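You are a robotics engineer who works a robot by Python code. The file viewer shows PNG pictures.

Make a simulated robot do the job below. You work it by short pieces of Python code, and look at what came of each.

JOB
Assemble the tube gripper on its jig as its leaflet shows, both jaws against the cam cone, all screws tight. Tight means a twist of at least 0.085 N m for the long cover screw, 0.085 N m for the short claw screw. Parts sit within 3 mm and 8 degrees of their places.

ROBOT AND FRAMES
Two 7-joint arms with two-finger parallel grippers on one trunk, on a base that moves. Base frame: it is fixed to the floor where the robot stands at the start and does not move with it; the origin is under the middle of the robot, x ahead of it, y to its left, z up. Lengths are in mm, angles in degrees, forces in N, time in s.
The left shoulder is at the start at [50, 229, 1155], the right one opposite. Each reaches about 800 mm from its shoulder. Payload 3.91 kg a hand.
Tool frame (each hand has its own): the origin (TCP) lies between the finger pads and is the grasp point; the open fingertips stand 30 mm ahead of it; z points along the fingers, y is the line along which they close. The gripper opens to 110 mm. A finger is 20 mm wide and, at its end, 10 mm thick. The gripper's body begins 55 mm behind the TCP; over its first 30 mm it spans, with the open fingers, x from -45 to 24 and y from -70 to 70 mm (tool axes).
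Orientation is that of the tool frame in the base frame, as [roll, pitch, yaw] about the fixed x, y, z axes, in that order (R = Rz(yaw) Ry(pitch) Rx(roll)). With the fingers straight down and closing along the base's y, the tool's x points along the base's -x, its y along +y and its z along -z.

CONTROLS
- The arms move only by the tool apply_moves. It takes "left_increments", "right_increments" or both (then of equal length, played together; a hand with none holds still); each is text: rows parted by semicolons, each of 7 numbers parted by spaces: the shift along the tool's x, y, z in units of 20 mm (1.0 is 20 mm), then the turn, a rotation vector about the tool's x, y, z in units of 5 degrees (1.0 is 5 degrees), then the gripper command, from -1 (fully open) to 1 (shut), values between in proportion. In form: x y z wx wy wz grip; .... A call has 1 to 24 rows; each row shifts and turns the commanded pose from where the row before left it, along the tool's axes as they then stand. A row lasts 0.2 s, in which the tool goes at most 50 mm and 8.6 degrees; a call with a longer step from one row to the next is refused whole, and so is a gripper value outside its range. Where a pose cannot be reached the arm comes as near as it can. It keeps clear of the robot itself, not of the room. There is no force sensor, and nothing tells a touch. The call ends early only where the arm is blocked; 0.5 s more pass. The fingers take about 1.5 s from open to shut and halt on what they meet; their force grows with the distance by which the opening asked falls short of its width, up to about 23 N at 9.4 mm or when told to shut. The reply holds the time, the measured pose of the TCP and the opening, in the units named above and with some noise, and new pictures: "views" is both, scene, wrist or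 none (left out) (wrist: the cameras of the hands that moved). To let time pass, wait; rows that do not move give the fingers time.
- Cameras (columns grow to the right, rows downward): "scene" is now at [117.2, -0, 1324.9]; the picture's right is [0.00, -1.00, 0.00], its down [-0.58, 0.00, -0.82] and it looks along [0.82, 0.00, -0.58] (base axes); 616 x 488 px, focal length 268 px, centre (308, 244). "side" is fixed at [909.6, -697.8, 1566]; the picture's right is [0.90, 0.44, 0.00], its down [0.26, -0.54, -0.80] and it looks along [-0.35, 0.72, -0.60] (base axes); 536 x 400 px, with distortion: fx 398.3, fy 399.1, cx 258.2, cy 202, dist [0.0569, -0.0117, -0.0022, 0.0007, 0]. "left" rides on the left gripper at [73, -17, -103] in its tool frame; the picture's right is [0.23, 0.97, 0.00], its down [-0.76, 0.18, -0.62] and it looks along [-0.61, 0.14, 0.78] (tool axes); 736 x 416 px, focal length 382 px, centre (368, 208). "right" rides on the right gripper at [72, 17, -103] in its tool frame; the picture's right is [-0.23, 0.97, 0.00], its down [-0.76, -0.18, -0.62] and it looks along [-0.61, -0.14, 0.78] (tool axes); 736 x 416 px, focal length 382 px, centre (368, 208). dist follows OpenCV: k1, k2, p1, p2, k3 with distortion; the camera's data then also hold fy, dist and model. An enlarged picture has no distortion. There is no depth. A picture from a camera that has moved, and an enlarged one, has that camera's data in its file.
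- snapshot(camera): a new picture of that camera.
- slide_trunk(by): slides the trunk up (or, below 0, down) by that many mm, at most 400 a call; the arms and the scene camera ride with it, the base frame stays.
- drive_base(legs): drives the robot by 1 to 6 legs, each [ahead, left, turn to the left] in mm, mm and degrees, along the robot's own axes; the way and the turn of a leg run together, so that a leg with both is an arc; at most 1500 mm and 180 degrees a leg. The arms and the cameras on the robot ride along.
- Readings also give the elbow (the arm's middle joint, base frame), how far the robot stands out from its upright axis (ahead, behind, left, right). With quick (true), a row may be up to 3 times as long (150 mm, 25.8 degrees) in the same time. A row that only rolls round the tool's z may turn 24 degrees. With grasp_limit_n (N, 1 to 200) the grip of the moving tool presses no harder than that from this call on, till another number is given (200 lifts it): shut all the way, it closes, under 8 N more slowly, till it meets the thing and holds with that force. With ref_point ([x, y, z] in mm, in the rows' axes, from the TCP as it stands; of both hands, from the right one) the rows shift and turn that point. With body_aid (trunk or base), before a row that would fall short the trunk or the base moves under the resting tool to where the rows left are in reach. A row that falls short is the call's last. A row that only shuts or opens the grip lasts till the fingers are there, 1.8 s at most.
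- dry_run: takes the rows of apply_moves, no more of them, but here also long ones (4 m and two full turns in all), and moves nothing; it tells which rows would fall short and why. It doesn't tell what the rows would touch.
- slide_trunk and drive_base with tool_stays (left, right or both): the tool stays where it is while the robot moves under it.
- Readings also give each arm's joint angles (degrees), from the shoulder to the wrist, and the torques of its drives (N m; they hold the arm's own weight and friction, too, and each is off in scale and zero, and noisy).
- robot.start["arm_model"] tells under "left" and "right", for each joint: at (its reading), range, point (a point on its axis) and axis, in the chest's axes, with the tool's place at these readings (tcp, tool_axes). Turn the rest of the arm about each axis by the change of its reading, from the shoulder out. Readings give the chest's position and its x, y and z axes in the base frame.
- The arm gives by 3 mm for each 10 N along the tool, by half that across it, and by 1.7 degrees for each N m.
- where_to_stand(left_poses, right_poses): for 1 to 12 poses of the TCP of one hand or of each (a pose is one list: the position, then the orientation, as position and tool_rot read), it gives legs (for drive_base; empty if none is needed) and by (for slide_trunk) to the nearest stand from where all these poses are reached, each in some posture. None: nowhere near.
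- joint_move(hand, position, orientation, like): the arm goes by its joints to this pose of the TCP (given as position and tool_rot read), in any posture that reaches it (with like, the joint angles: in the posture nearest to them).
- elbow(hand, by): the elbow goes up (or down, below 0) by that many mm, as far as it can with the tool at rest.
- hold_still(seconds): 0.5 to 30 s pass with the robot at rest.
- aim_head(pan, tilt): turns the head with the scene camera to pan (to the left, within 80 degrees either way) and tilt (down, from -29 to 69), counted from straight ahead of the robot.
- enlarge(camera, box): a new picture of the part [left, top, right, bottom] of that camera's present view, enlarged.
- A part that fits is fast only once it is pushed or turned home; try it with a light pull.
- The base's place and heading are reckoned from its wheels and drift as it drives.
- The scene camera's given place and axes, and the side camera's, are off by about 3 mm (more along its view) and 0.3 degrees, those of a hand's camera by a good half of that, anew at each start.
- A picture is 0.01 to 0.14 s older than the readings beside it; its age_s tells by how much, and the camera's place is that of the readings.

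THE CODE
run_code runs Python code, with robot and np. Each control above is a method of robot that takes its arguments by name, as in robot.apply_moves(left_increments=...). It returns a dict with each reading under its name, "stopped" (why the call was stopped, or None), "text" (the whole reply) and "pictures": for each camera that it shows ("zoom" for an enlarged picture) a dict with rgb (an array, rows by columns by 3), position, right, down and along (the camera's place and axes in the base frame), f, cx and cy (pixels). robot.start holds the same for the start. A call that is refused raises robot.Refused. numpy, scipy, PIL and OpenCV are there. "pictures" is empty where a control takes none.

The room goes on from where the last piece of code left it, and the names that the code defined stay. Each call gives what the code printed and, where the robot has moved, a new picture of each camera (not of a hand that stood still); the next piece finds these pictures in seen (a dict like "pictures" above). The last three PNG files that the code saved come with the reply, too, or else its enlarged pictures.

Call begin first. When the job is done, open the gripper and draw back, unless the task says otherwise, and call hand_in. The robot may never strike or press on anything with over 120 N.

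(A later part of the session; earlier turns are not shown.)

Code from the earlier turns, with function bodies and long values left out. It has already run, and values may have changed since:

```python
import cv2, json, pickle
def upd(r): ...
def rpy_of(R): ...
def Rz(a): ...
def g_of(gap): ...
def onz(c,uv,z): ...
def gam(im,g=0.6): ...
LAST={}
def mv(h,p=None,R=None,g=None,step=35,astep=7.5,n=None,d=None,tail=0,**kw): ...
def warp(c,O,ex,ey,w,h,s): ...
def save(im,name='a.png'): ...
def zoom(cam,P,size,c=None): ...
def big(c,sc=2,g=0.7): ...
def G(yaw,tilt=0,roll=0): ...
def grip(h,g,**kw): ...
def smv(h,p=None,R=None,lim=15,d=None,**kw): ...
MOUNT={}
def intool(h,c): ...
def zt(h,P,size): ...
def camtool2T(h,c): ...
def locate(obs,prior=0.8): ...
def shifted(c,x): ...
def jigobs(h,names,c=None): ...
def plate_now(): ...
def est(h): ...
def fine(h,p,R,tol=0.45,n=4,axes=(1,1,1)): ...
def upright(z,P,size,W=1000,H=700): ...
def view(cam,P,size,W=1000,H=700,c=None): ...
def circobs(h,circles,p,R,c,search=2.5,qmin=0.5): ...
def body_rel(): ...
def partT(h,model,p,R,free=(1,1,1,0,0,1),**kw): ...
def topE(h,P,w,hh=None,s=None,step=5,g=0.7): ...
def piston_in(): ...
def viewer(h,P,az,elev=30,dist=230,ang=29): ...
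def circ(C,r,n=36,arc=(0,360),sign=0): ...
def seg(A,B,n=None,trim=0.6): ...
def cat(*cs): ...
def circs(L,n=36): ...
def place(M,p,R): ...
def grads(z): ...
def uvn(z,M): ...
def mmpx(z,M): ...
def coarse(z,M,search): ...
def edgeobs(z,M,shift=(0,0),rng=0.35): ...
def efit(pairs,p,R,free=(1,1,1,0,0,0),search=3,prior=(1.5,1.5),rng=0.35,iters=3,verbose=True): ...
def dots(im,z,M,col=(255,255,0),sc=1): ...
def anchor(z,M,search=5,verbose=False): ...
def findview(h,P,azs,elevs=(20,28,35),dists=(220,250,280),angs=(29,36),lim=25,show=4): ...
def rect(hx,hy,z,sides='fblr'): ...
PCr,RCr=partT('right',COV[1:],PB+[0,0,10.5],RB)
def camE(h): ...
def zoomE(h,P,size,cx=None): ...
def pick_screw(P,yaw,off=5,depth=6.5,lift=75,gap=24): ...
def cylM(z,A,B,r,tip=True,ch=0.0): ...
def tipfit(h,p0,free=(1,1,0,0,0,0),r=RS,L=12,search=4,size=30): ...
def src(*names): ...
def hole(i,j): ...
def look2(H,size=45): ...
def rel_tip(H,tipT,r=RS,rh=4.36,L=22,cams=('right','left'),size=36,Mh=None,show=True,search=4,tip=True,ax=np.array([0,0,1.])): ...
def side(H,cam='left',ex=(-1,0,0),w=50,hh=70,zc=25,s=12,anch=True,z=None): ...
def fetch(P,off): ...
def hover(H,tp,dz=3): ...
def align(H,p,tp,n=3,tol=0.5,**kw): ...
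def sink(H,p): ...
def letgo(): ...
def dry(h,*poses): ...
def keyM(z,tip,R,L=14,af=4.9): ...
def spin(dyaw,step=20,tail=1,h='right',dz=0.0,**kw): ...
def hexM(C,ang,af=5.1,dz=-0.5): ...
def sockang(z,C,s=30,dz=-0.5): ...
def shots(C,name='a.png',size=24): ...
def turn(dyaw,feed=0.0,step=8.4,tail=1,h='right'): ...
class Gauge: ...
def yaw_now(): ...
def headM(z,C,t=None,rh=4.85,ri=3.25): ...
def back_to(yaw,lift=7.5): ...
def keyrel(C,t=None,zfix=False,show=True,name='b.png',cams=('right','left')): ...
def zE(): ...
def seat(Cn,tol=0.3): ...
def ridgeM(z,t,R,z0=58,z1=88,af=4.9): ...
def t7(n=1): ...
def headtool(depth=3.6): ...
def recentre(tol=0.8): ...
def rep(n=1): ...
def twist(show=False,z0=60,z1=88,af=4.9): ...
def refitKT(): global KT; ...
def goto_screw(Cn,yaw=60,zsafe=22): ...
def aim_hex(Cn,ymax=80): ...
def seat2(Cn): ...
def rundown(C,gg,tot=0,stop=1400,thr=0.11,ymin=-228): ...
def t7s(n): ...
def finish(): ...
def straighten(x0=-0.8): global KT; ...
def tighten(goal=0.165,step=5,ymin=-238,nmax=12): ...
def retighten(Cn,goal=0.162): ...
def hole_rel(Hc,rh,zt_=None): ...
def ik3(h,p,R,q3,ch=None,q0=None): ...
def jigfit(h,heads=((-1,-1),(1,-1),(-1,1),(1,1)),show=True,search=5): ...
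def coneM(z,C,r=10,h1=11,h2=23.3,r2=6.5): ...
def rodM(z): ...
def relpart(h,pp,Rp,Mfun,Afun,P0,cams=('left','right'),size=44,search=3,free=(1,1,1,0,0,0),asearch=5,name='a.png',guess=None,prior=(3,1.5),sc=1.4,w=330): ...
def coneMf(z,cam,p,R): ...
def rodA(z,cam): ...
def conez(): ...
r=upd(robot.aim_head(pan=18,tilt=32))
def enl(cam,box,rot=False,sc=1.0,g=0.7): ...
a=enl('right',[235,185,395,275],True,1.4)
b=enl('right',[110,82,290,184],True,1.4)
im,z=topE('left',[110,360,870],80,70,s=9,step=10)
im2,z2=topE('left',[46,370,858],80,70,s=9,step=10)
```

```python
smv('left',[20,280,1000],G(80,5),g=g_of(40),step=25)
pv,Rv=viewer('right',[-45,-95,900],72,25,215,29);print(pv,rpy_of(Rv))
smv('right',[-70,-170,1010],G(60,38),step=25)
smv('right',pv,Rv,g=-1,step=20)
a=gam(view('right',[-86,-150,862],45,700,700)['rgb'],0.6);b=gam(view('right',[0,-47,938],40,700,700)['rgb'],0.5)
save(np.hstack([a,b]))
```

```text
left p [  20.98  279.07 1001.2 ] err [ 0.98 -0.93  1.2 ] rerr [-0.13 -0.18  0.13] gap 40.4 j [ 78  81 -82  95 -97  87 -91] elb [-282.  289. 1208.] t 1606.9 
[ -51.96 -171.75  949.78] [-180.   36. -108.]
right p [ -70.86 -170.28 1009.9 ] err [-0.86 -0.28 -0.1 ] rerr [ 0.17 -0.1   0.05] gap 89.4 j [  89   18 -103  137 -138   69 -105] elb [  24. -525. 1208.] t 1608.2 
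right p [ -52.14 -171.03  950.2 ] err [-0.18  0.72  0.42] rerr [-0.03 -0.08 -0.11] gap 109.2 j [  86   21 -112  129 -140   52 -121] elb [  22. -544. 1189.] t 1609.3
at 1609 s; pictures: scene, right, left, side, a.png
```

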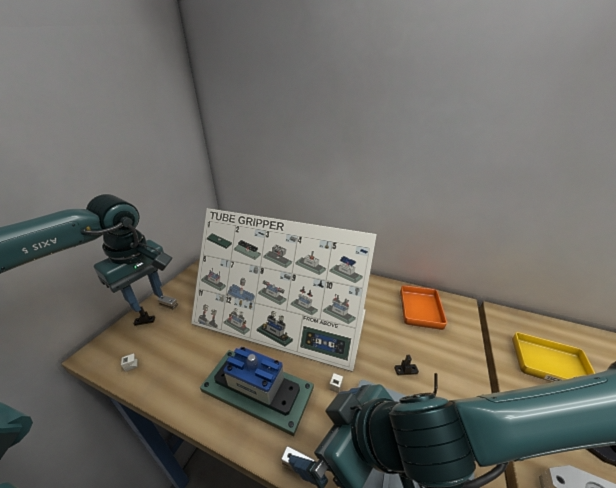

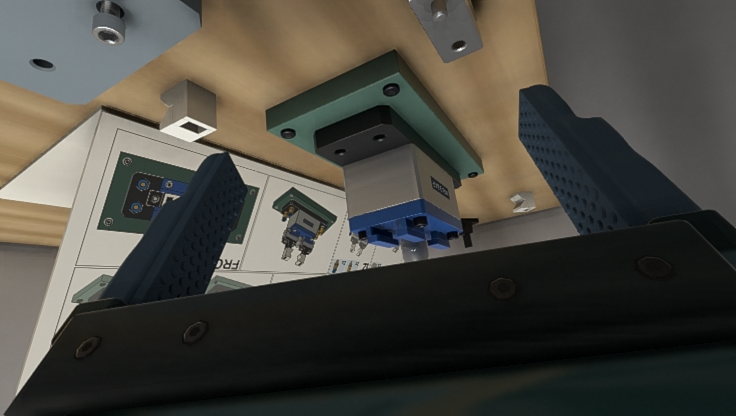

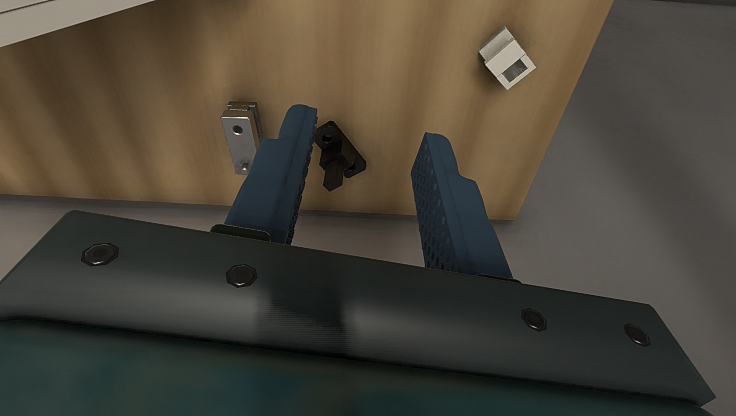

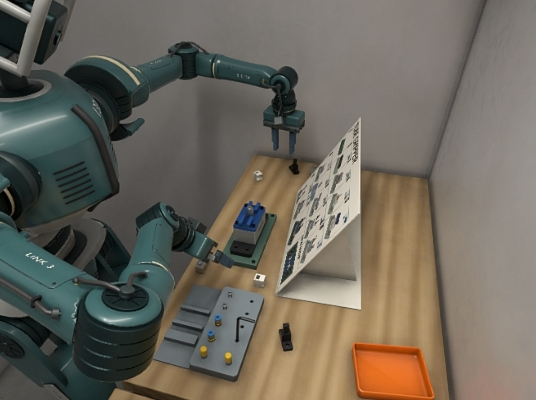

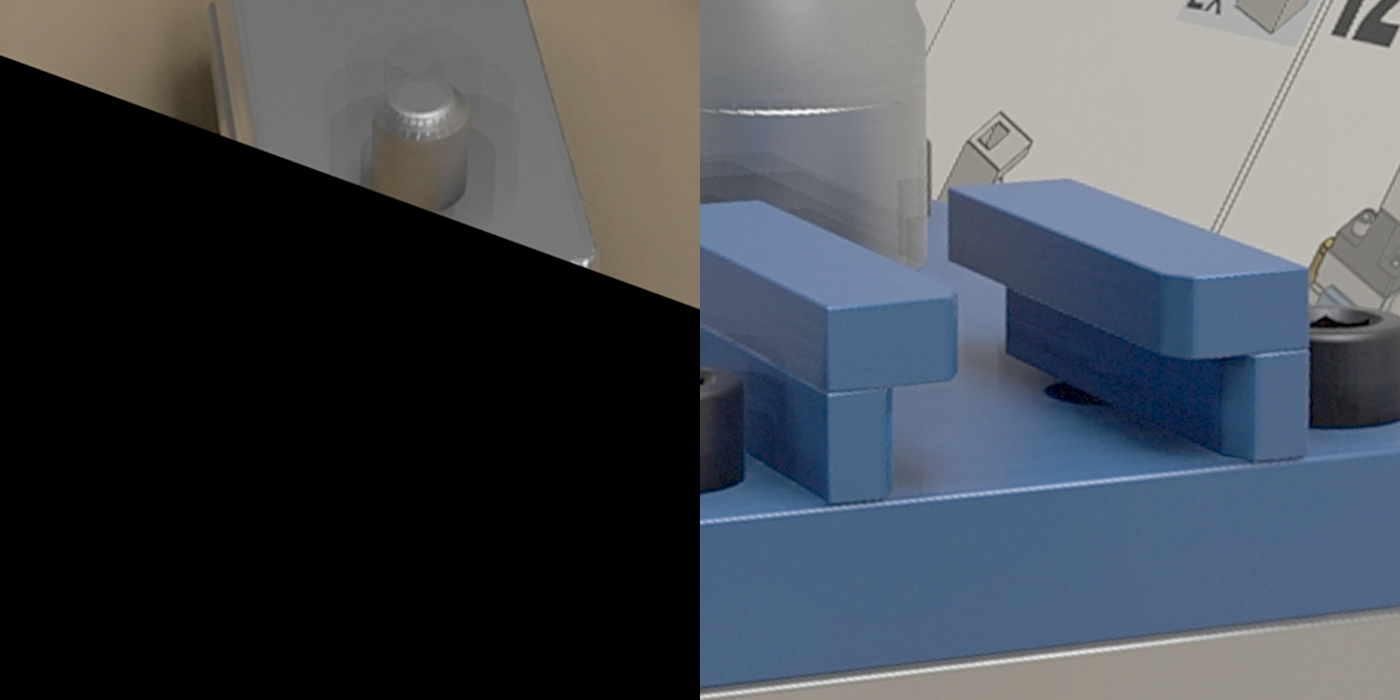

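```python
zs=zoomE('right',[0,-47,938],45);zs=anchor(zs,cat(*[headM(zs,hole(i,-1)+[0,0,5.6]) for i in (-1,1)]),search=6);print(zs['shift'],zs['q'])
def front(z,P,ex,w=44,hh=26,s=28,g=0.55,ticks=2):
    im=np.ascontiguousarray(gam(warp(z,P,ex,[0,0,-1],w,hh,s),g))
    for dx in np.arange(-(w//2//ticks)*ticks,w/2,ticks):
        for dz in np.arange(-(hh//2//ticks)*ticks,hh/2,ticks): cv2.circle(im,(int((dx+w/2)*s),int((hh/2-dz)*s)),1,(255,255,0),-1)
        cv2.putText(im,'%g'%dx,(int((dx+w/2)*s)-8,12),0,0.4,(255,255,0))
    for dz in np.arange(-(hh//2//ticks)*ticks,hh/2,ticks): cv2.putText(im,'%g'%dz,(2,int((hh/2-dz)*s)+4),0,0.4,(255,255,0))
    return im
save(front(zs,PCr+RCr@[0,-47.3,0],RCr@[1,0,0],hh=32))
pv,Rv=viewer('right',[-86,-150,862],75,38,225,20);print(pv,pv+Rv@[0,0,30],pv+Rv@MOUNT['right'][0])
smv('right',pv,Rv,step=15)
save(gam(view('right',[-86,-145,862],45,1000,800)['rgb'],0.6),'b.png')
```

```text
[ 0.5   1.38 -0.79] 0.5350877192982456
[ -85.21 -213.11  951.19] [ -81.09 -197.75  925.75] [-131.89 -321.26 1000.52]
right p [ -86.76 -210.98  952.4 ] err [-1.55  2.12  1.21] rerr [ 0.29 -0.08 -0.05] gap 109.2 j [  88   26 -114  138 -138   54 -123] elb [  15. -570. 1195.] t 1610.9
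at 1611 s; pictures: scene, right, side, a.png, b.png
```

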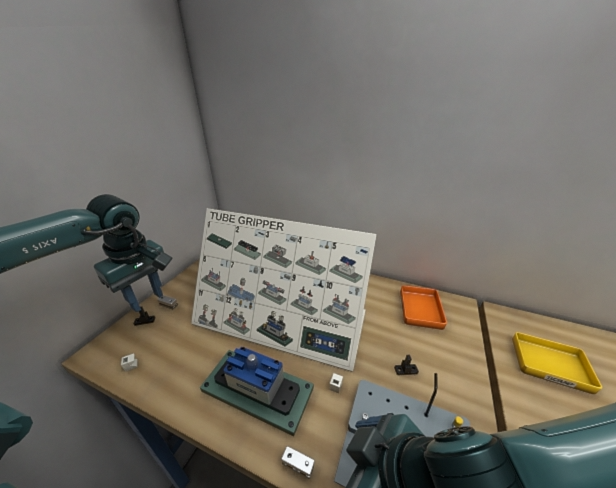

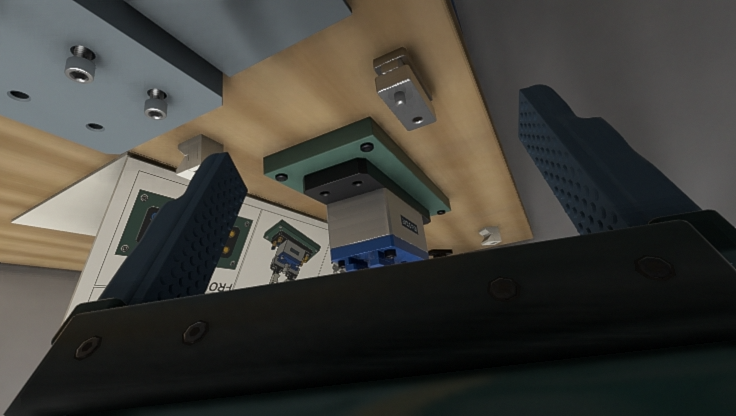

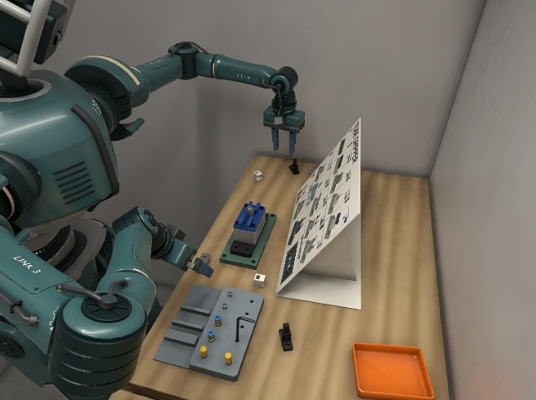

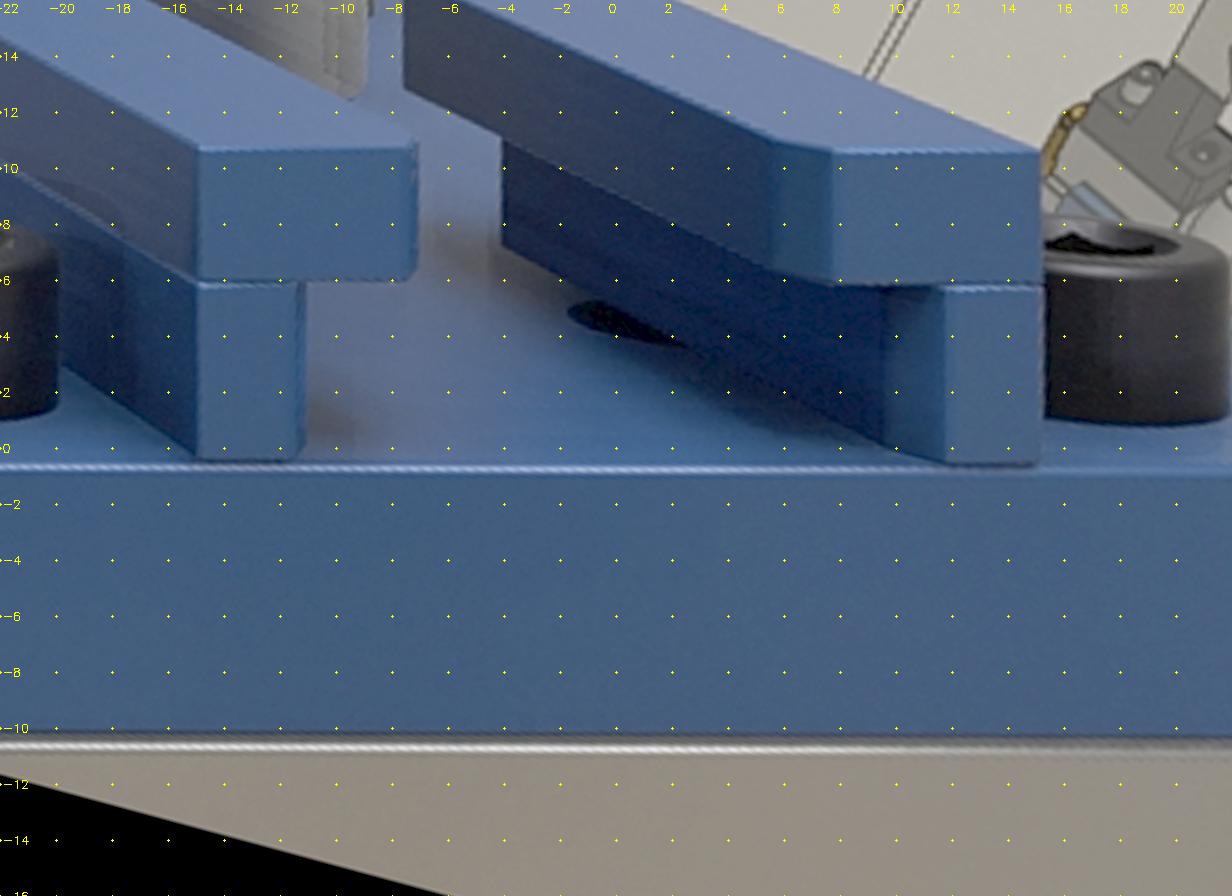

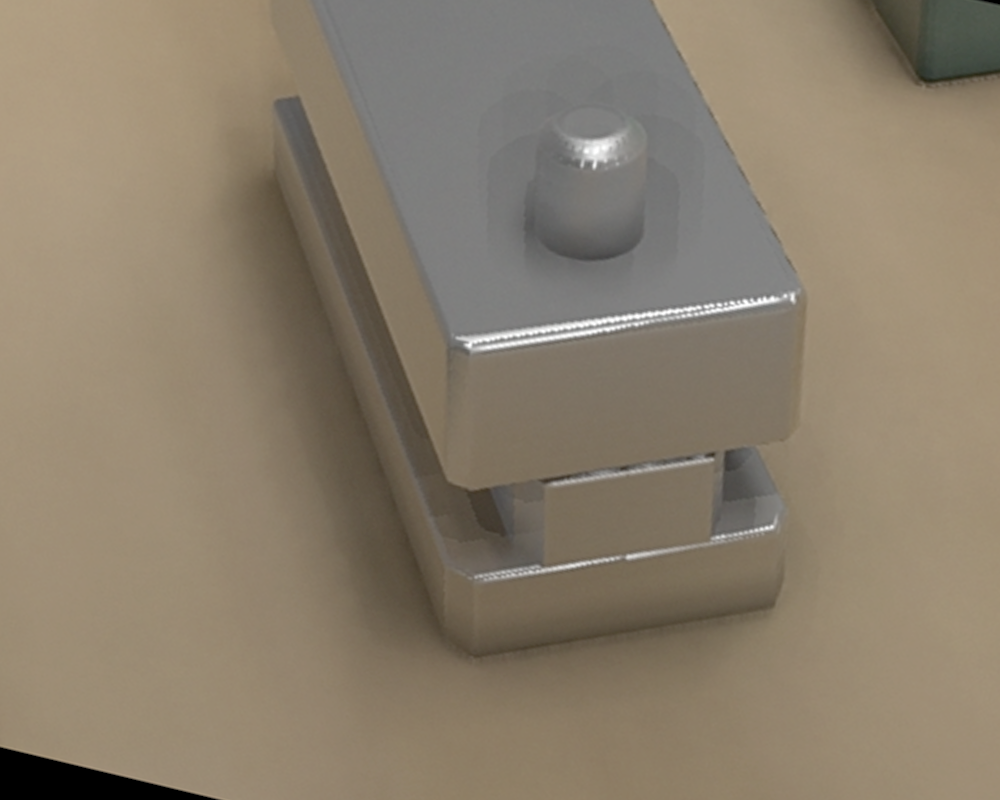

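```python
zj=zoomE('right',[-86,-145,862],55);zv=upright(zj,[-86,-145,862],45,1000,800)
z0=zoom('right',[-86,-145,862],45*1.25);zv=upright(z0,[-86,-145,862],45,1000,800)
A=onz(zv,(478,655),850);B=onz(zv,(775,607),850);Cc=onz(zv,(275,176),850);print(A,B,Cc,np.linalg.norm(A-B))
ex=(B-A)/np.linalg.norm(B-A);print(np.degrees(np.arctan2(ex[1],ex[0])))
save(front(z0,(A+B)/2+[0,0,12],ex,w=32,hh=36,s=28))
```

```text
[ -89.18 -152.48  850.  ] [ -71.67 -152.63  850.  ] [ -90.64 -102.95  850.  ] 17.504555192776607
-0.4796477248283371
at 1611 s; pictures: a.png
```

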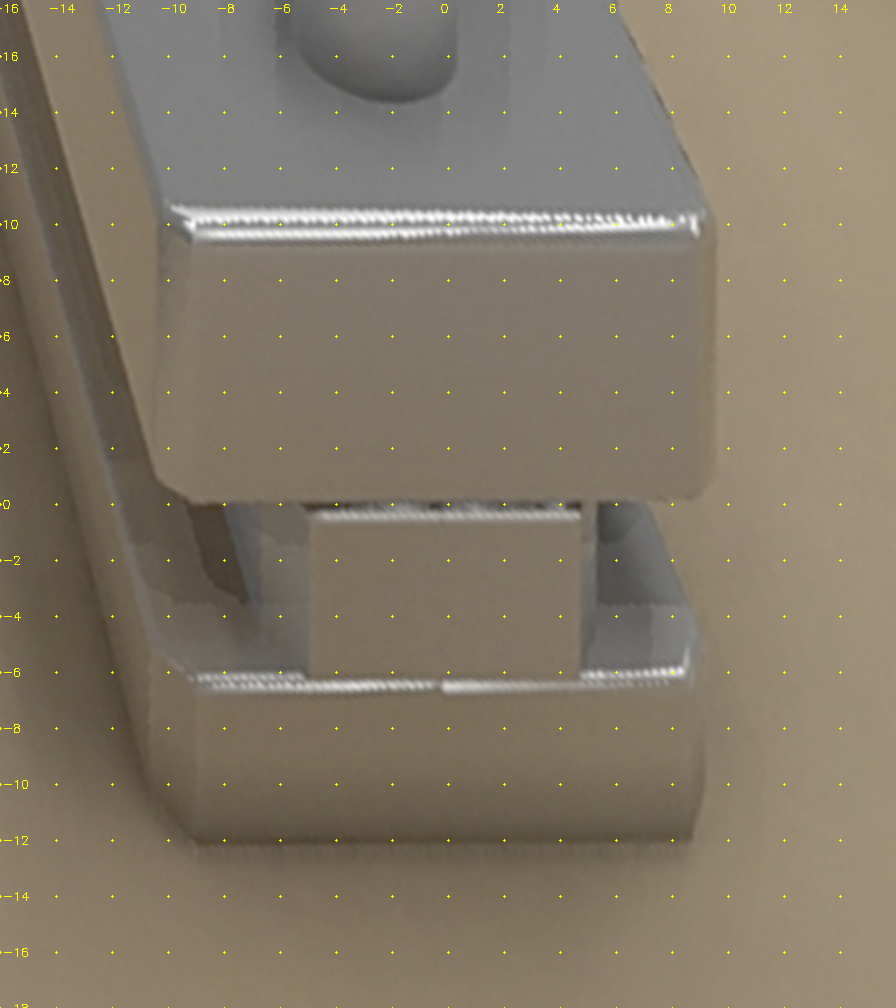

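```python
smv('right',[-80,-200,1000],G(65,30),step=20)
smv('right',[-60,-260,1050],G(30,25),step=25)
R=G(91.5)
smv('left',[85,345,960],G(85,0),g=g_of(40),step=20)
smv('left',[109.5,361,935],R,step=15)
im,z=topE('left',[110,360,872],70,40,s=16,step=5)
save(im)
```

```text
right p [ -80.07 -198.27 1002.1 ] err [-0.07  1.73  2.1 ] rerr [ 0.    0.   -0.05] gap 109.2 j [  93   21 -105  138 -126   64 -113] elb [  25. -539. 1229.] t 1611.9 
right p [ -61.13 -259.21 1051.8 ] err [-1.13  0.79  1.8 ] rerr [ 0.13 -0.04 -0.31] gap 109.2 j [  99   24  -95  143 -111   85  -84] elb [  15. -561. 1263.] t 1613.3 
left p [ 86.47 345.6  958.7 ] err [ 1.47  0.6  -1.3 ] rerr [ 0.03  0.3  -0.25] gap 40.5 j [  78   65  -86   59  -91   83 -107] elb [-201.  265. 1192.] t 1615.0 
    {'leaf': (69, 'body'), 'wallL': (46, 'back'), 'wallB': (322, 'body'), 'other': (237, 'upper/wrist')}
left p [109.55 361.46 934.5 ] err [ 0.05  0.46 -0.5 ] rerr [-0.31  0.39 -0.25] gap 40.5 j [  77   56  -85   42  -90   81 -109] elb [-159.  241. 1176.] t 1615.9 
    {'leaf': (38, 'cam'), 'wallL': (30, 'back'), 'wallB': (299, 'body'), 'other': (237, 'upper/wrist')}
at 1616 s; pictures: scene, right, left, side, a.png
```

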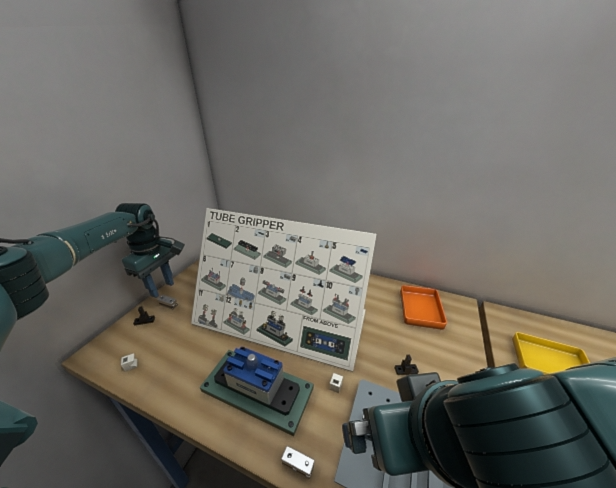

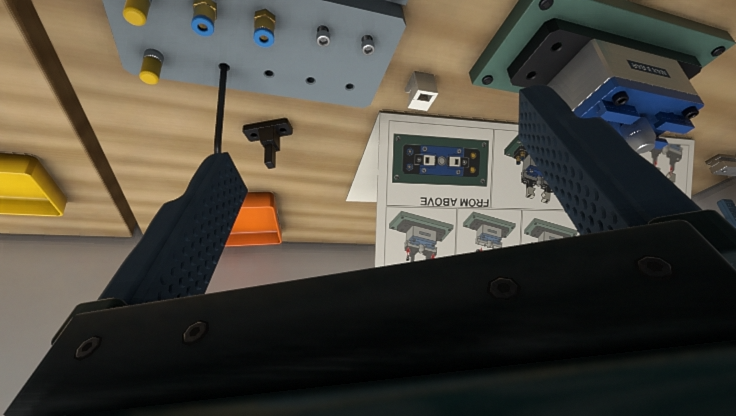

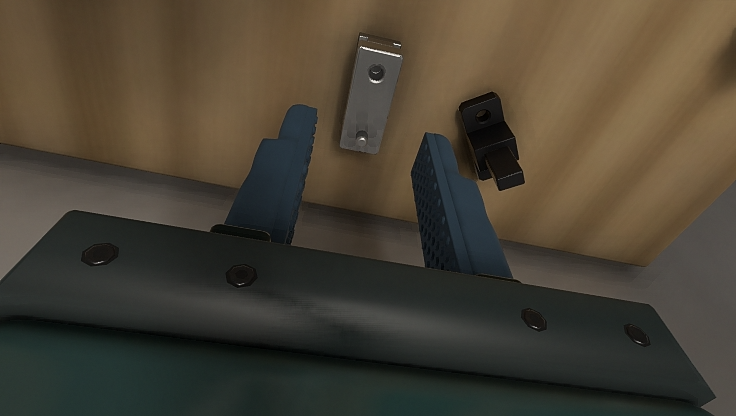

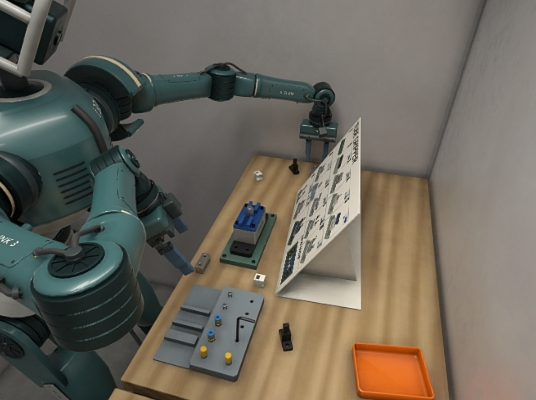

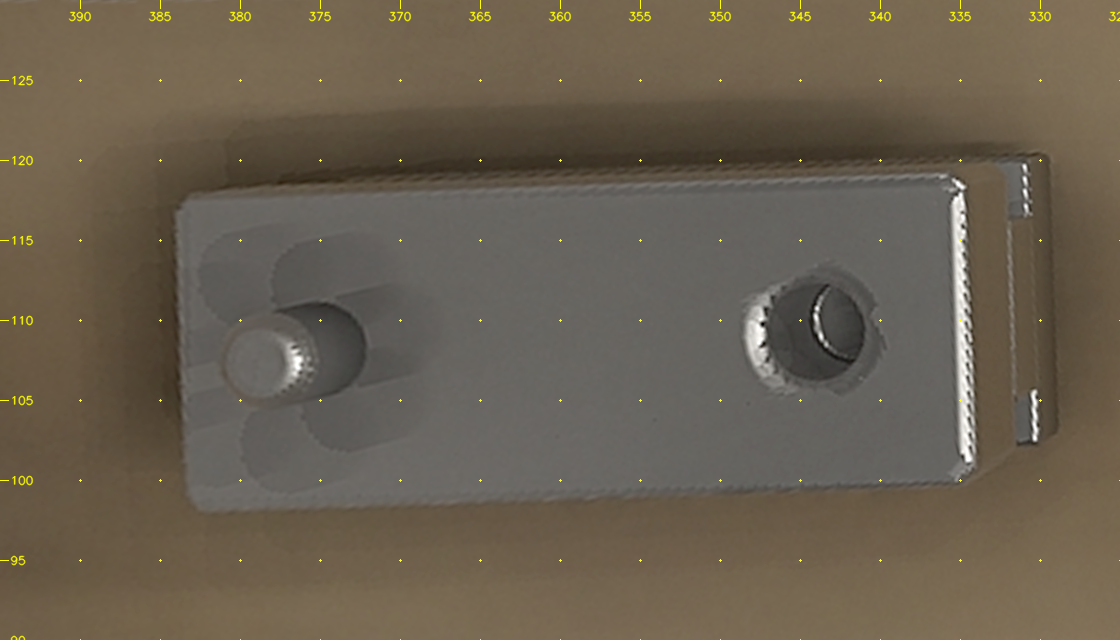

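```python
def jawM(z,p,R,sides=True):
    "top outline and pin of the jaw, as seen from z"
    out=[];c=(z['position']-p)@R
    for sg in (-1,1):
        if sg*c[0]<10: out.append(seg([sg*9.9,-23,21.8],[sg*9.9,23,21.8]))
        else: out+= [seg([sg*9.6,-23,22],[sg*9.6,23,22]),seg([sg*10,-23,11.9],[sg*10,23,11.9]),seg([sg*10,-24,0.1],[sg*10,23.5,0.1])]
        if sg*c[1]<25: out.append(seg([-8.5,sg*24.7,21.8],[8.5,sg*24.7,21.8]))
        else: out.append(seg([-8.5,sg*25,0.1],[8.5,sg*25,0.1]))
    return place(cat(*out),p,R)
J=np.array([108.9,359,850.]);RJ=Rz(1.85);M=jawM(z,J,RJ);J,RJ=efit([(z,((M[0]-J)@RJ,M[1]@RJ))],J,RJ,free=(1,1,0,0,0,1),search=2)
R=G(90+rpy_of(RJ)[2]);pg=J+[0,0,43.7]
mv('left',d=pg+[0,0,14]-est('left')[0],R=R,g=g_of(34),step=12,tail=1);fine('left',pg+[0,0,14],R,tol=0.5,n=3)
mv('left',d=pg-est('left')[0],step=5,tail=1);print(est('left')[0]-pg)
grip('left',1)
pe,Re=est('left');jaw_p=(J-pe)@Re;jaw_R=Re.T@RJ;print(jaw_p,rpy_of(jaw_R))
mv('left',d=[0,0,12],step=4);smv('left',d=[-10,-5,55],step=15)
z=zt('left',jaw_p+jaw_R@[0,0,22],60);M=jawM(z,jaw_p,jaw_R);save(dots(big(z,1.5,0.6),z,M,sc=1.5))
```

```text
efit [108.74 359.19 850.  ] [0.   0.   2.21] q 0.41
fine left err [-0.02  0.34  0.15] [-0.01  0.01  0.04]
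[-0.01  1.16 -0.36]
gap 19.6 
[ 0.87  0.34 42.98] [179.54   0.06 -89.96]
left p [ 99.6  355.56 961.2 ] err [0.84 0.25 0.62] rerr [ 0.12  0.23 -0.27] gap 19.6 j [  79   62  -84   52  -92   83 -103] elb [-181.  259. 1189.] t 1623.1 
    {'leaf': (55, 'cam'), 'wallL': (37, 'back'), 'wallB': (310, 'body'), 'other': (237, 'upper/wrist')}
at 1623 s; pictures: scene, left, side, a.png
```

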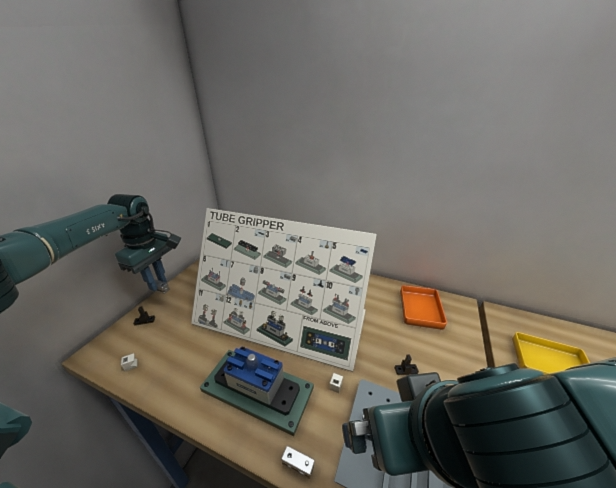

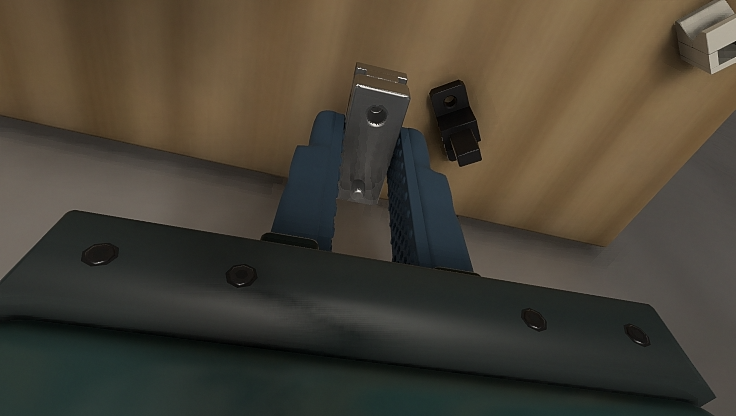

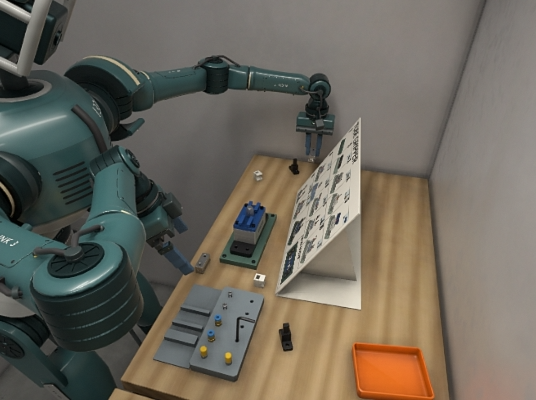

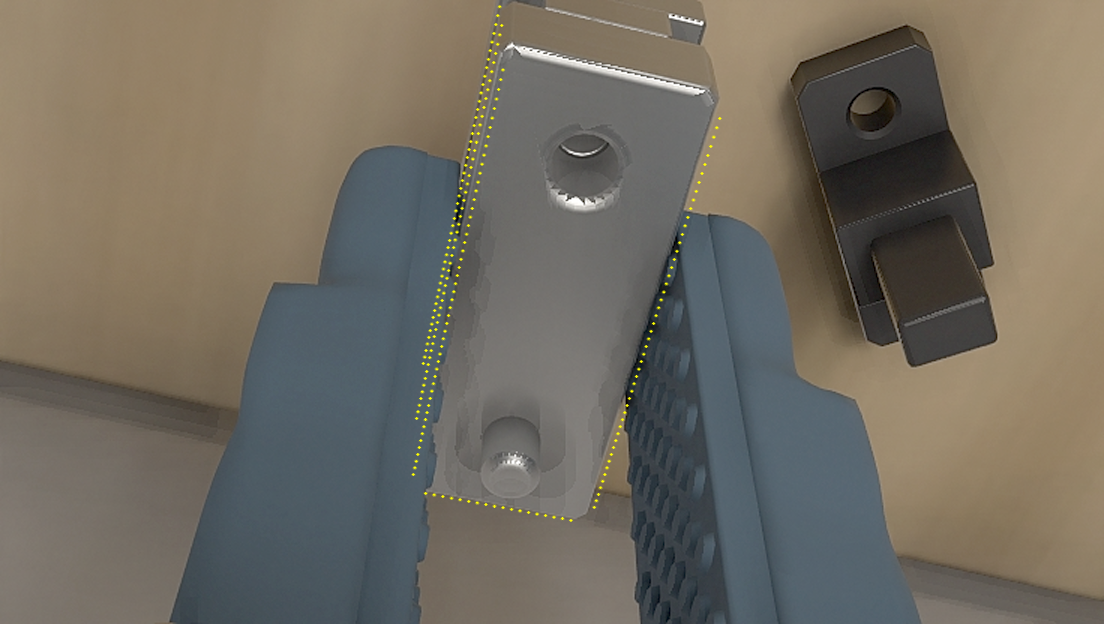

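```python
jaw_p[1]=0.0;jaw_R=G(90).T.copy()
smv('left',[30,280,1020],G(90),step=25)
smv('left',[0,-40,1030],G(90.3),step=30)
print(jigfit('left',show=False))
smv('left',[0,-82,1000],G(90.3),step=20)
smv('left',[0,-82,976],G(90.3),step=10)
pv,Rv=findview('right',[0,-50,938],[20,30,10,40],elevs=(15,20),dists=(220,250,280),angs=(29,36))
print(pv,rpy_of(Rv),pv+Rv@[0,0,-190])
```

```text
left p [  30.97  280.11 1019.2 ] err [ 0.97  0.11 -0.8 ] rerr [-0.    0.1   0.05] gap 19.6 j [ 82  79 -82  89 -92  90 -85] elb [-269.  288. 1209.] t 1624.6 
left p [  -1.25  -39.09 1032.5 ] err [-1.25  0.91  2.5 ] rerr [-0.    0.1  -0.25] gap 19.6 j [ 85  52 -83 124 -91  94 -23] elb [-132.  230. 1203.] t 1627.3 
efit [ -0.78  -2.6  934.18] [ 0.    0.   -0.65] q 0.27
(array([-0.5 , -2.16,  3.65]), np.float64(-0.6465538727479561))
left p [   0.15  -82.45 1001.2 ] err [ 0.15 -0.45  1.2 ] rerr [-0.    0.1  -0.25] gap 19.6 j [ 84  44 -88 123 -95  90 -16] elb [-102.  200. 1193.] t 1628.3 
left p [  0.6  -83.44 975.8 ] err [ 0.6  -1.44 -0.2 ] rerr [-0.    0.1  -0.25] gap 19.6 j [ 81  44 -90 122 -99  88 -17] elb [-102.  199. 1180.] t 1629.4 
((20, 15, 250, 29), 59, array([  88.,  -19., -110.,  120., -138.,  102.,  -53.]))
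((20, 15, 250, 36), 53, array([  87.,  -17., -109.,  118., -134.,   98.,  -56.]))
((20, 15, 220, 29), 30, array([  88.,  -17., -111.,  116., -140.,   98.,  -57.]))
((20, 15, 280, 36), 82, array([  84.,  -19., -108.,  122., -134.,  104.,  -53.]))
[-103.58 -105.9   983.03] [-180.   46. -160.] [-232.02 -152.64 1115.02]
at 1629 s; pictures: scene, left, side, 4814_zoom.png, 4815_zoom.png, 4816_zoom.png
```

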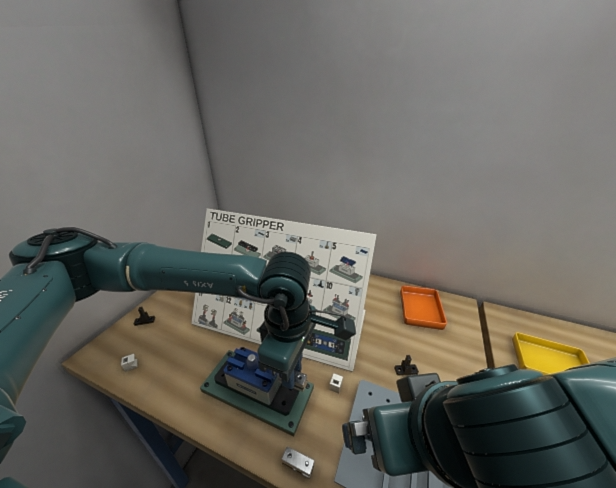

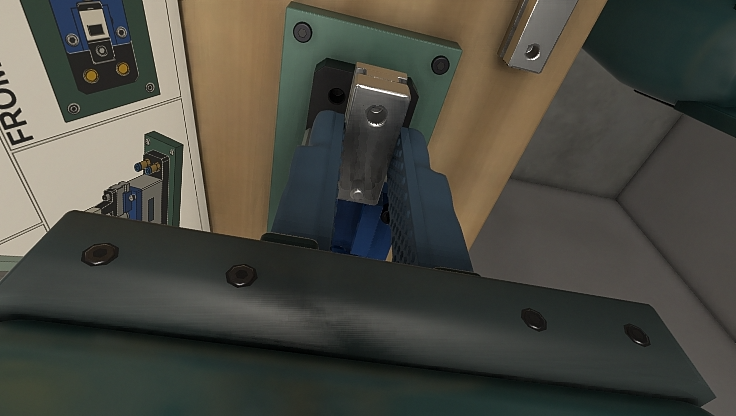

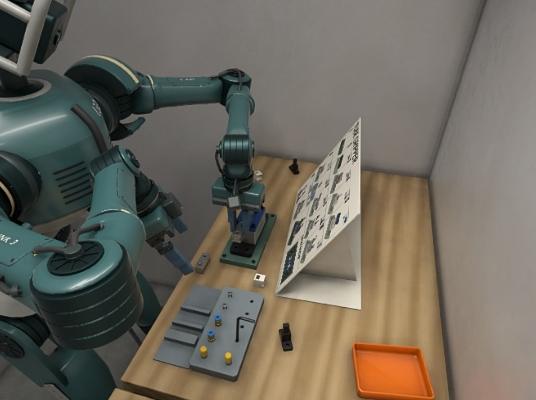

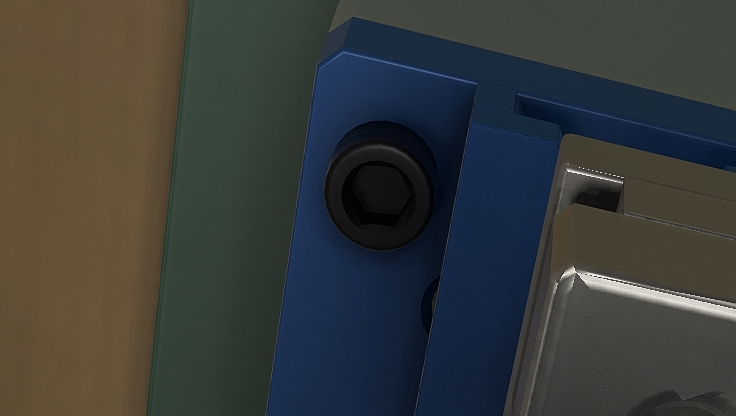

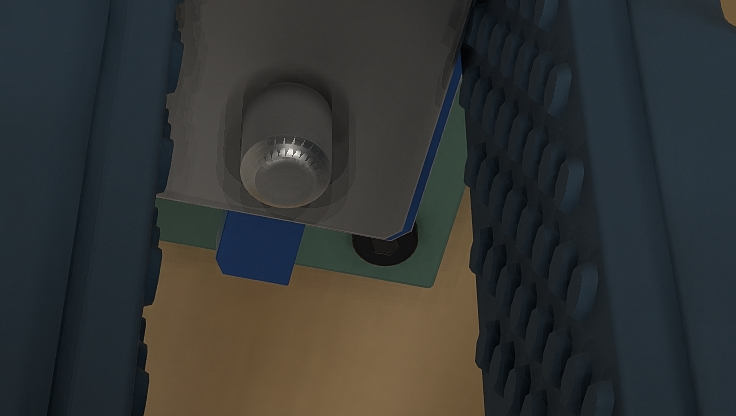

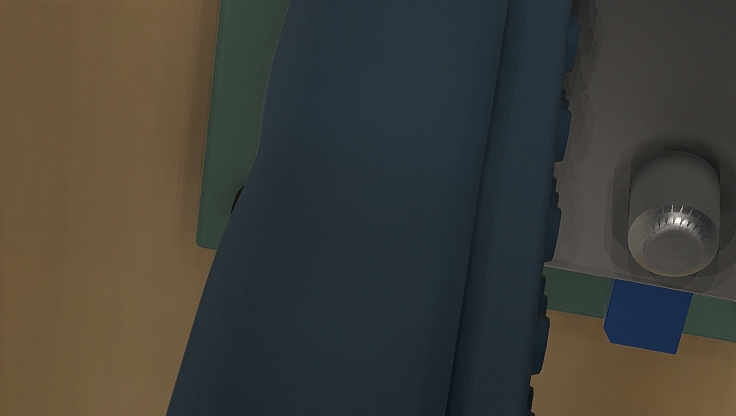

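```python
pv,Rv=viewer('right',[0,-45,938],42,16,235,29);print(pv)
r=dry('right',(pv,Rv))
smv('right',pv,Rv,step=18)
save(gam(view('right',[0,-55,940],55,1200,800)['rgb'],0.55))
```

```text
[ -63.79 -125.45  980.93]
every row is in reach
right p [ -65.28 -127.01  981.  ] err [-1.49 -1.57  0.07] rerr [-0.26 -0.24 -0.01] gap 109.2 j [  88    0 -112  128 -151   82  -76] elb [  24. -429. 1202.] t 1631.7 
    {'leaf': (153, 'fing'), 'wallL': (495, 'fing'), 'wallB': (387, 'upper'), 'other': (35, 'back/body')}
at 1632 s; pictures: scene, right, side, a.png
```

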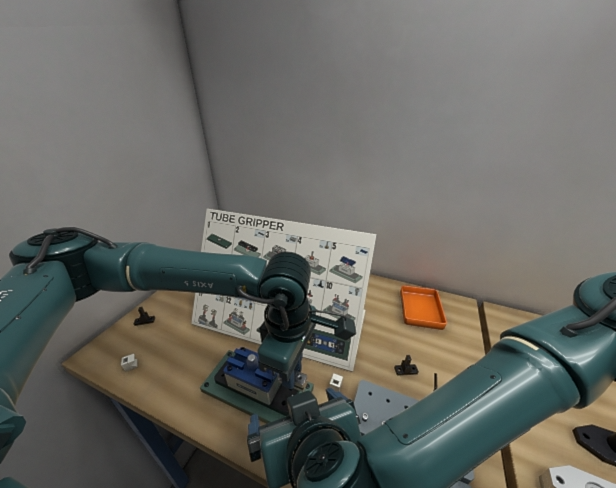

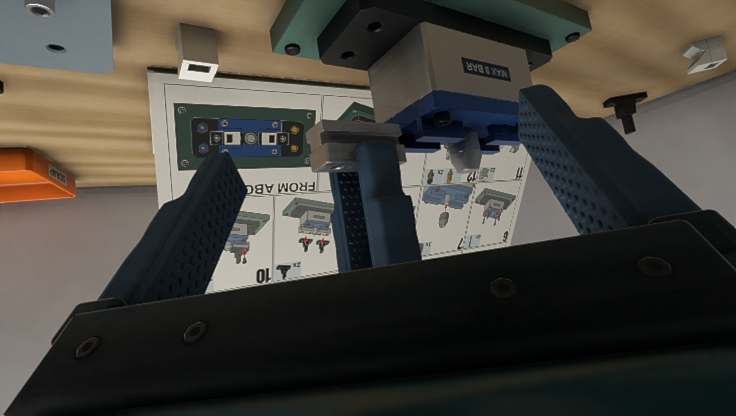

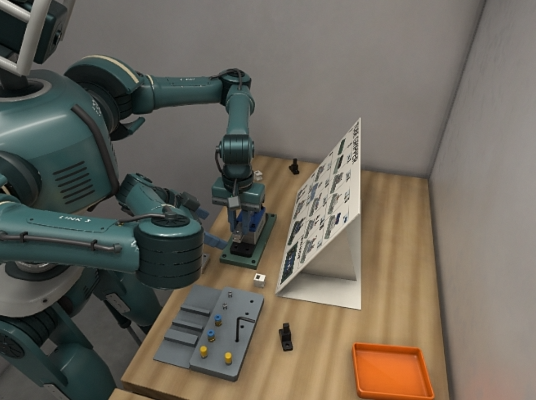

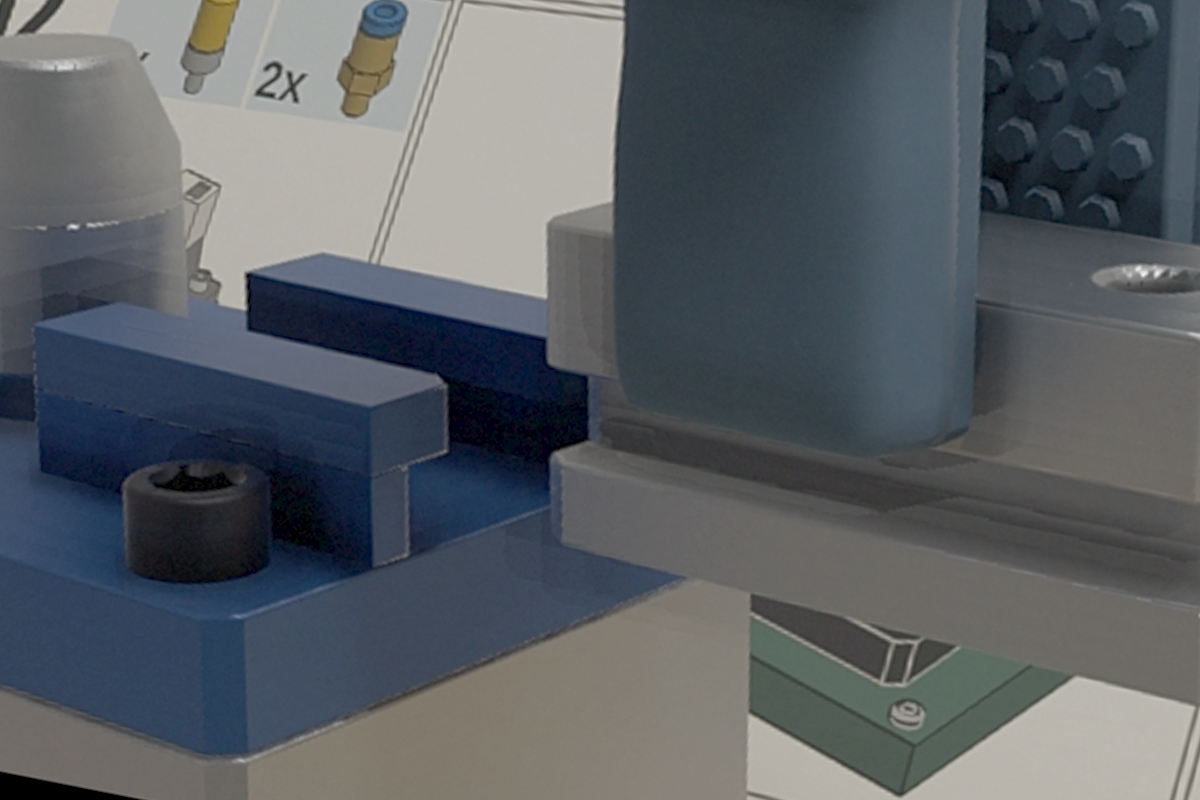

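```python
def railM(sy,which='view'):
    "edges of the rails at the sy end, in the cover's frame"
    y0,y1=14.0*sy,47.3*sy;T=11.1
    if which=='view':
        L=[seg([-15,y0,T],[-15,y1,T]),seg([-6.3,y0,T],[-6.3,y1-1.4*sy,T]),seg([-15,y0,0],[-15,y0,T]),seg([-15,y1,0],[-15,y1,T]),seg([-15,y0,T],[-6.3,y0,T]),seg([-15,y1,T],[-7.7,y1,T]),seg([-15,y0,0],[-15,y0+10*sy,0]),seg([15,y0,T],[15,y0+20*sy,T]),seg([6.3,y0,T],[6.3,y0+20*sy,T]),seg([6.3,y0,T],[15,y0,T])]
    else:
        L=[seg([sx*x,y0,T],[sx*x,y1-1.4*sy,T]) for sx in (-1,1) for x in (6.3,15)]+[seg([sx*6.3,y0,T],[sx*15,y0,T]) for sx in (-1,1)]
    return cat(*L)
zr=zoomE('right',[0,-50,940],62)
pc,Rc_=efit([(zr,railM(-1))],PCr,Rz(0.3),free=(1,1,1,0,0,0),search=7,prior=(4,1));pc2,Rc2=efit([(zr,railM(-1))],pc,Rz(0.3),free=(1,1,1,1,1,1),search=0,prior=(3,1))
im=big(zr,1.8,0.5);dots(im,zr,place(railM(-1),pc2,Rc2),sc=1.8);save(im)
zl=zoomE('left',[0,-35,941],50)
Ml=cat(seg([-6.3,-14,11.1],[-6.3,-38,11.1]),seg([6.3,-14,11.1],[6.3,-38,11.1]),seg([-15,-14,11.1],[-15,-38,11.1]))
pl_,Rl_=efit([(zl,Ml)],PCr,Rz(0.3),free=(1,0,0,0,0,1),search=3,prior=(3,2))
im=big(zl,1.6,0.5);dots(im,zl,place(Ml,pl_,Rl_),sc=1.6);save(im,'b.png');print(est('left')[0],rpy_of(est('left')[1]))
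```

```text
efit [ -1.21  -1.85 930.92] [0.  0.  0.3] q 0.86
efit [ -1.65  -2.09 931.16] [0.3  0.31 0.44] q 0.93
efit [ -0.1   -0.44 930.53] [ 0.    0.   -0.76] q 0.50
[ -0.12 -82.54 976.03] [179.94  -0.14 -90.09]
at 1632 s; pictures: a.png, b.png
```

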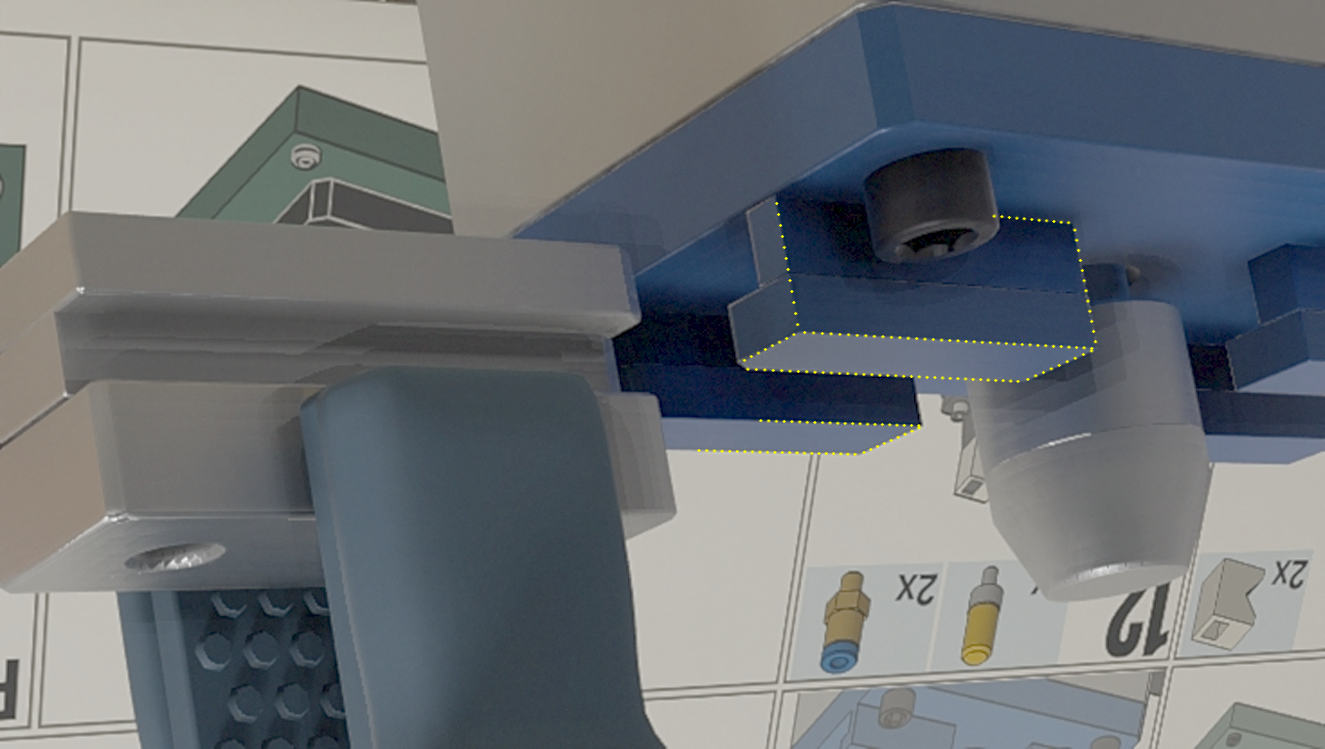

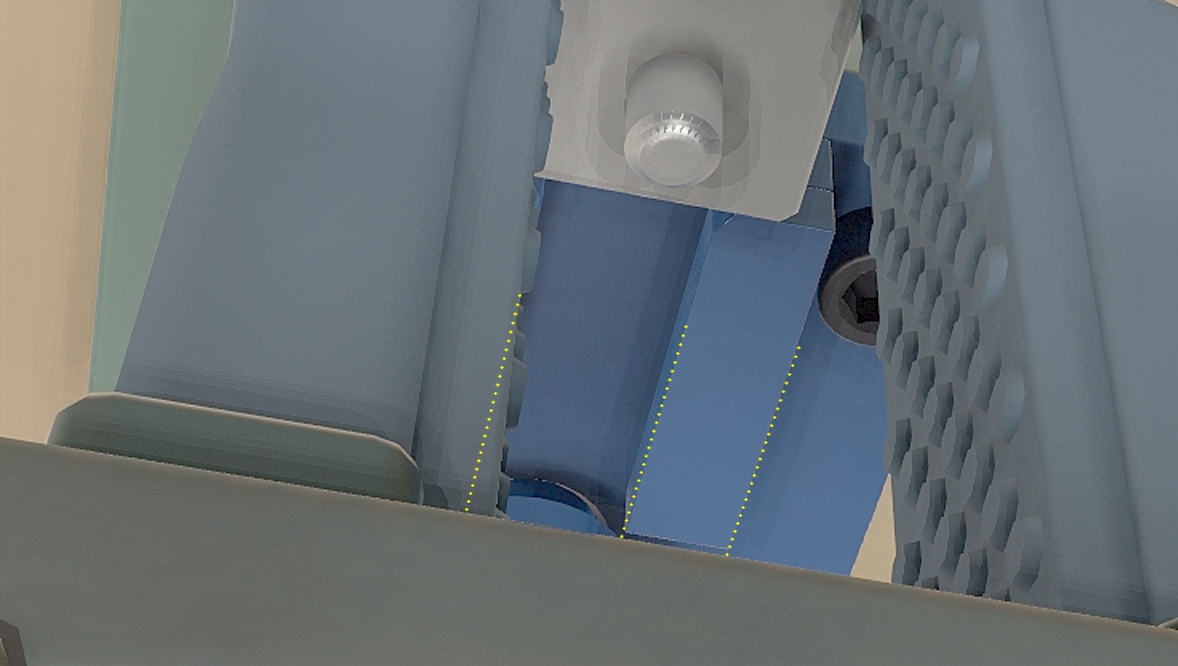

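```python
def jaw_side(sy):
    "edges on the side that faces the robot, in a frame with the jaw's nose toward -sy"
    n=-sy
    L=[seg([-10,-23.5,0],[-10,23.5,0]),seg([-10,-24.5*n,5.8],[-10,23*n,5.8]),seg([-9.9,24.3*n,12],[-9.9,24.3*n,21.5]),seg([-10,-23*n,11.7],[-10,-14*n,11.7]),seg([-9.8,-23*n,21.9],[-9.8,-14*n,21.9])]
    return cat(*L)
def jawrel(sy,name='a.png',yawc=None):
    pe,Re=est('left');pj=pe+Re@jaw_p;Rj=Re@jaw_R
    if sy>0: Rj=Rj@Rz(180)
    # own camera: side offset and yaw of the front rail
    zl=zoomE('left',[0,sy*33,941],50);Ml=cat(seg([-6.3,16*sy,11.1],[-6.3,45*sy,11.1]),seg([-15,16*sy,11.1],[-15,46*sy,11.1]))
    pl_,Rl_=efit([(zl,Ml)],PCr,Rz(YC[0]),free=(1,0,0,0,0,1 if yawc is None else 0),search=3,prior=(3,2),verbose=False);ql=LAST['q']
    nose=pj+Rj@[0,-sy*25,0];xo=((nose-pl_)@Rl_)[0];dyaw=rpy_of(Rl_.T@Rj)[2]
    # viewer: height and distance, with the side offset given
    zr=zoomE('right',[0,sy*50,940],62);pc,Rc_=efit([(zr,railM(sy))],PCr+VOFF,Rz(YC[0]),search=4,prior=(2,1),verbose=False);qr=LAST['q']
    Rj2=Rc_@Rl_.T@Rj;p0=pc+Rc_@((pj-pl_)@Rl_);M=jaw_side(sy)
    p2,R2=efit([(zr,M)],p0,Rj2,free=(0,1,1,1,0,0),search=3,prior=(3,2),verbose=False)
    n2=(p2+R2@[0,-sy*25,0]-pc)@Rc_;pitch=rpy_of(Rc_.T@R2)[0]
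    print('nose x %.2f gap %.2f z %.2f | yaw %.2f pitch %.2f | q %.2f %.2f %.2f cover yaw %.2f'%(xo,sy*n2[1]-47.3,n2[2],dyaw,pitch,ql,qr,LAST['q'],rpy_of(Rl_)[2]))
    im=big(zr,1.5,0.5);dots(im,zr,place(railM(sy),pc,Rc_),(255,0,0),sc=1.5);dots(im,zr,place(M,p2,R2),sc=1.5)
    im2=big(zl,1.5,0.5);dots(im2,zl,place(Ml,pl_,Rl_),sc=1.5)
    if name: save(np.vstack([im[::-1,::-1],im2[100:500]]),name)
    return dict(x=xo,gap=sy*n2[1]-47.3,z=n2[2],yaw=dyaw,pitch=pitch)
YC=[0.0];VOFF=pc-PCr
m=jawrel(-1)
```

```text
nose x 0.52 gap 9.93 z 2.63 | yaw 0.29 pitch -0.27 | q 0.85 0.85 0.71 cover yaw -0.38
at 1632 s; pictures: a.png
```

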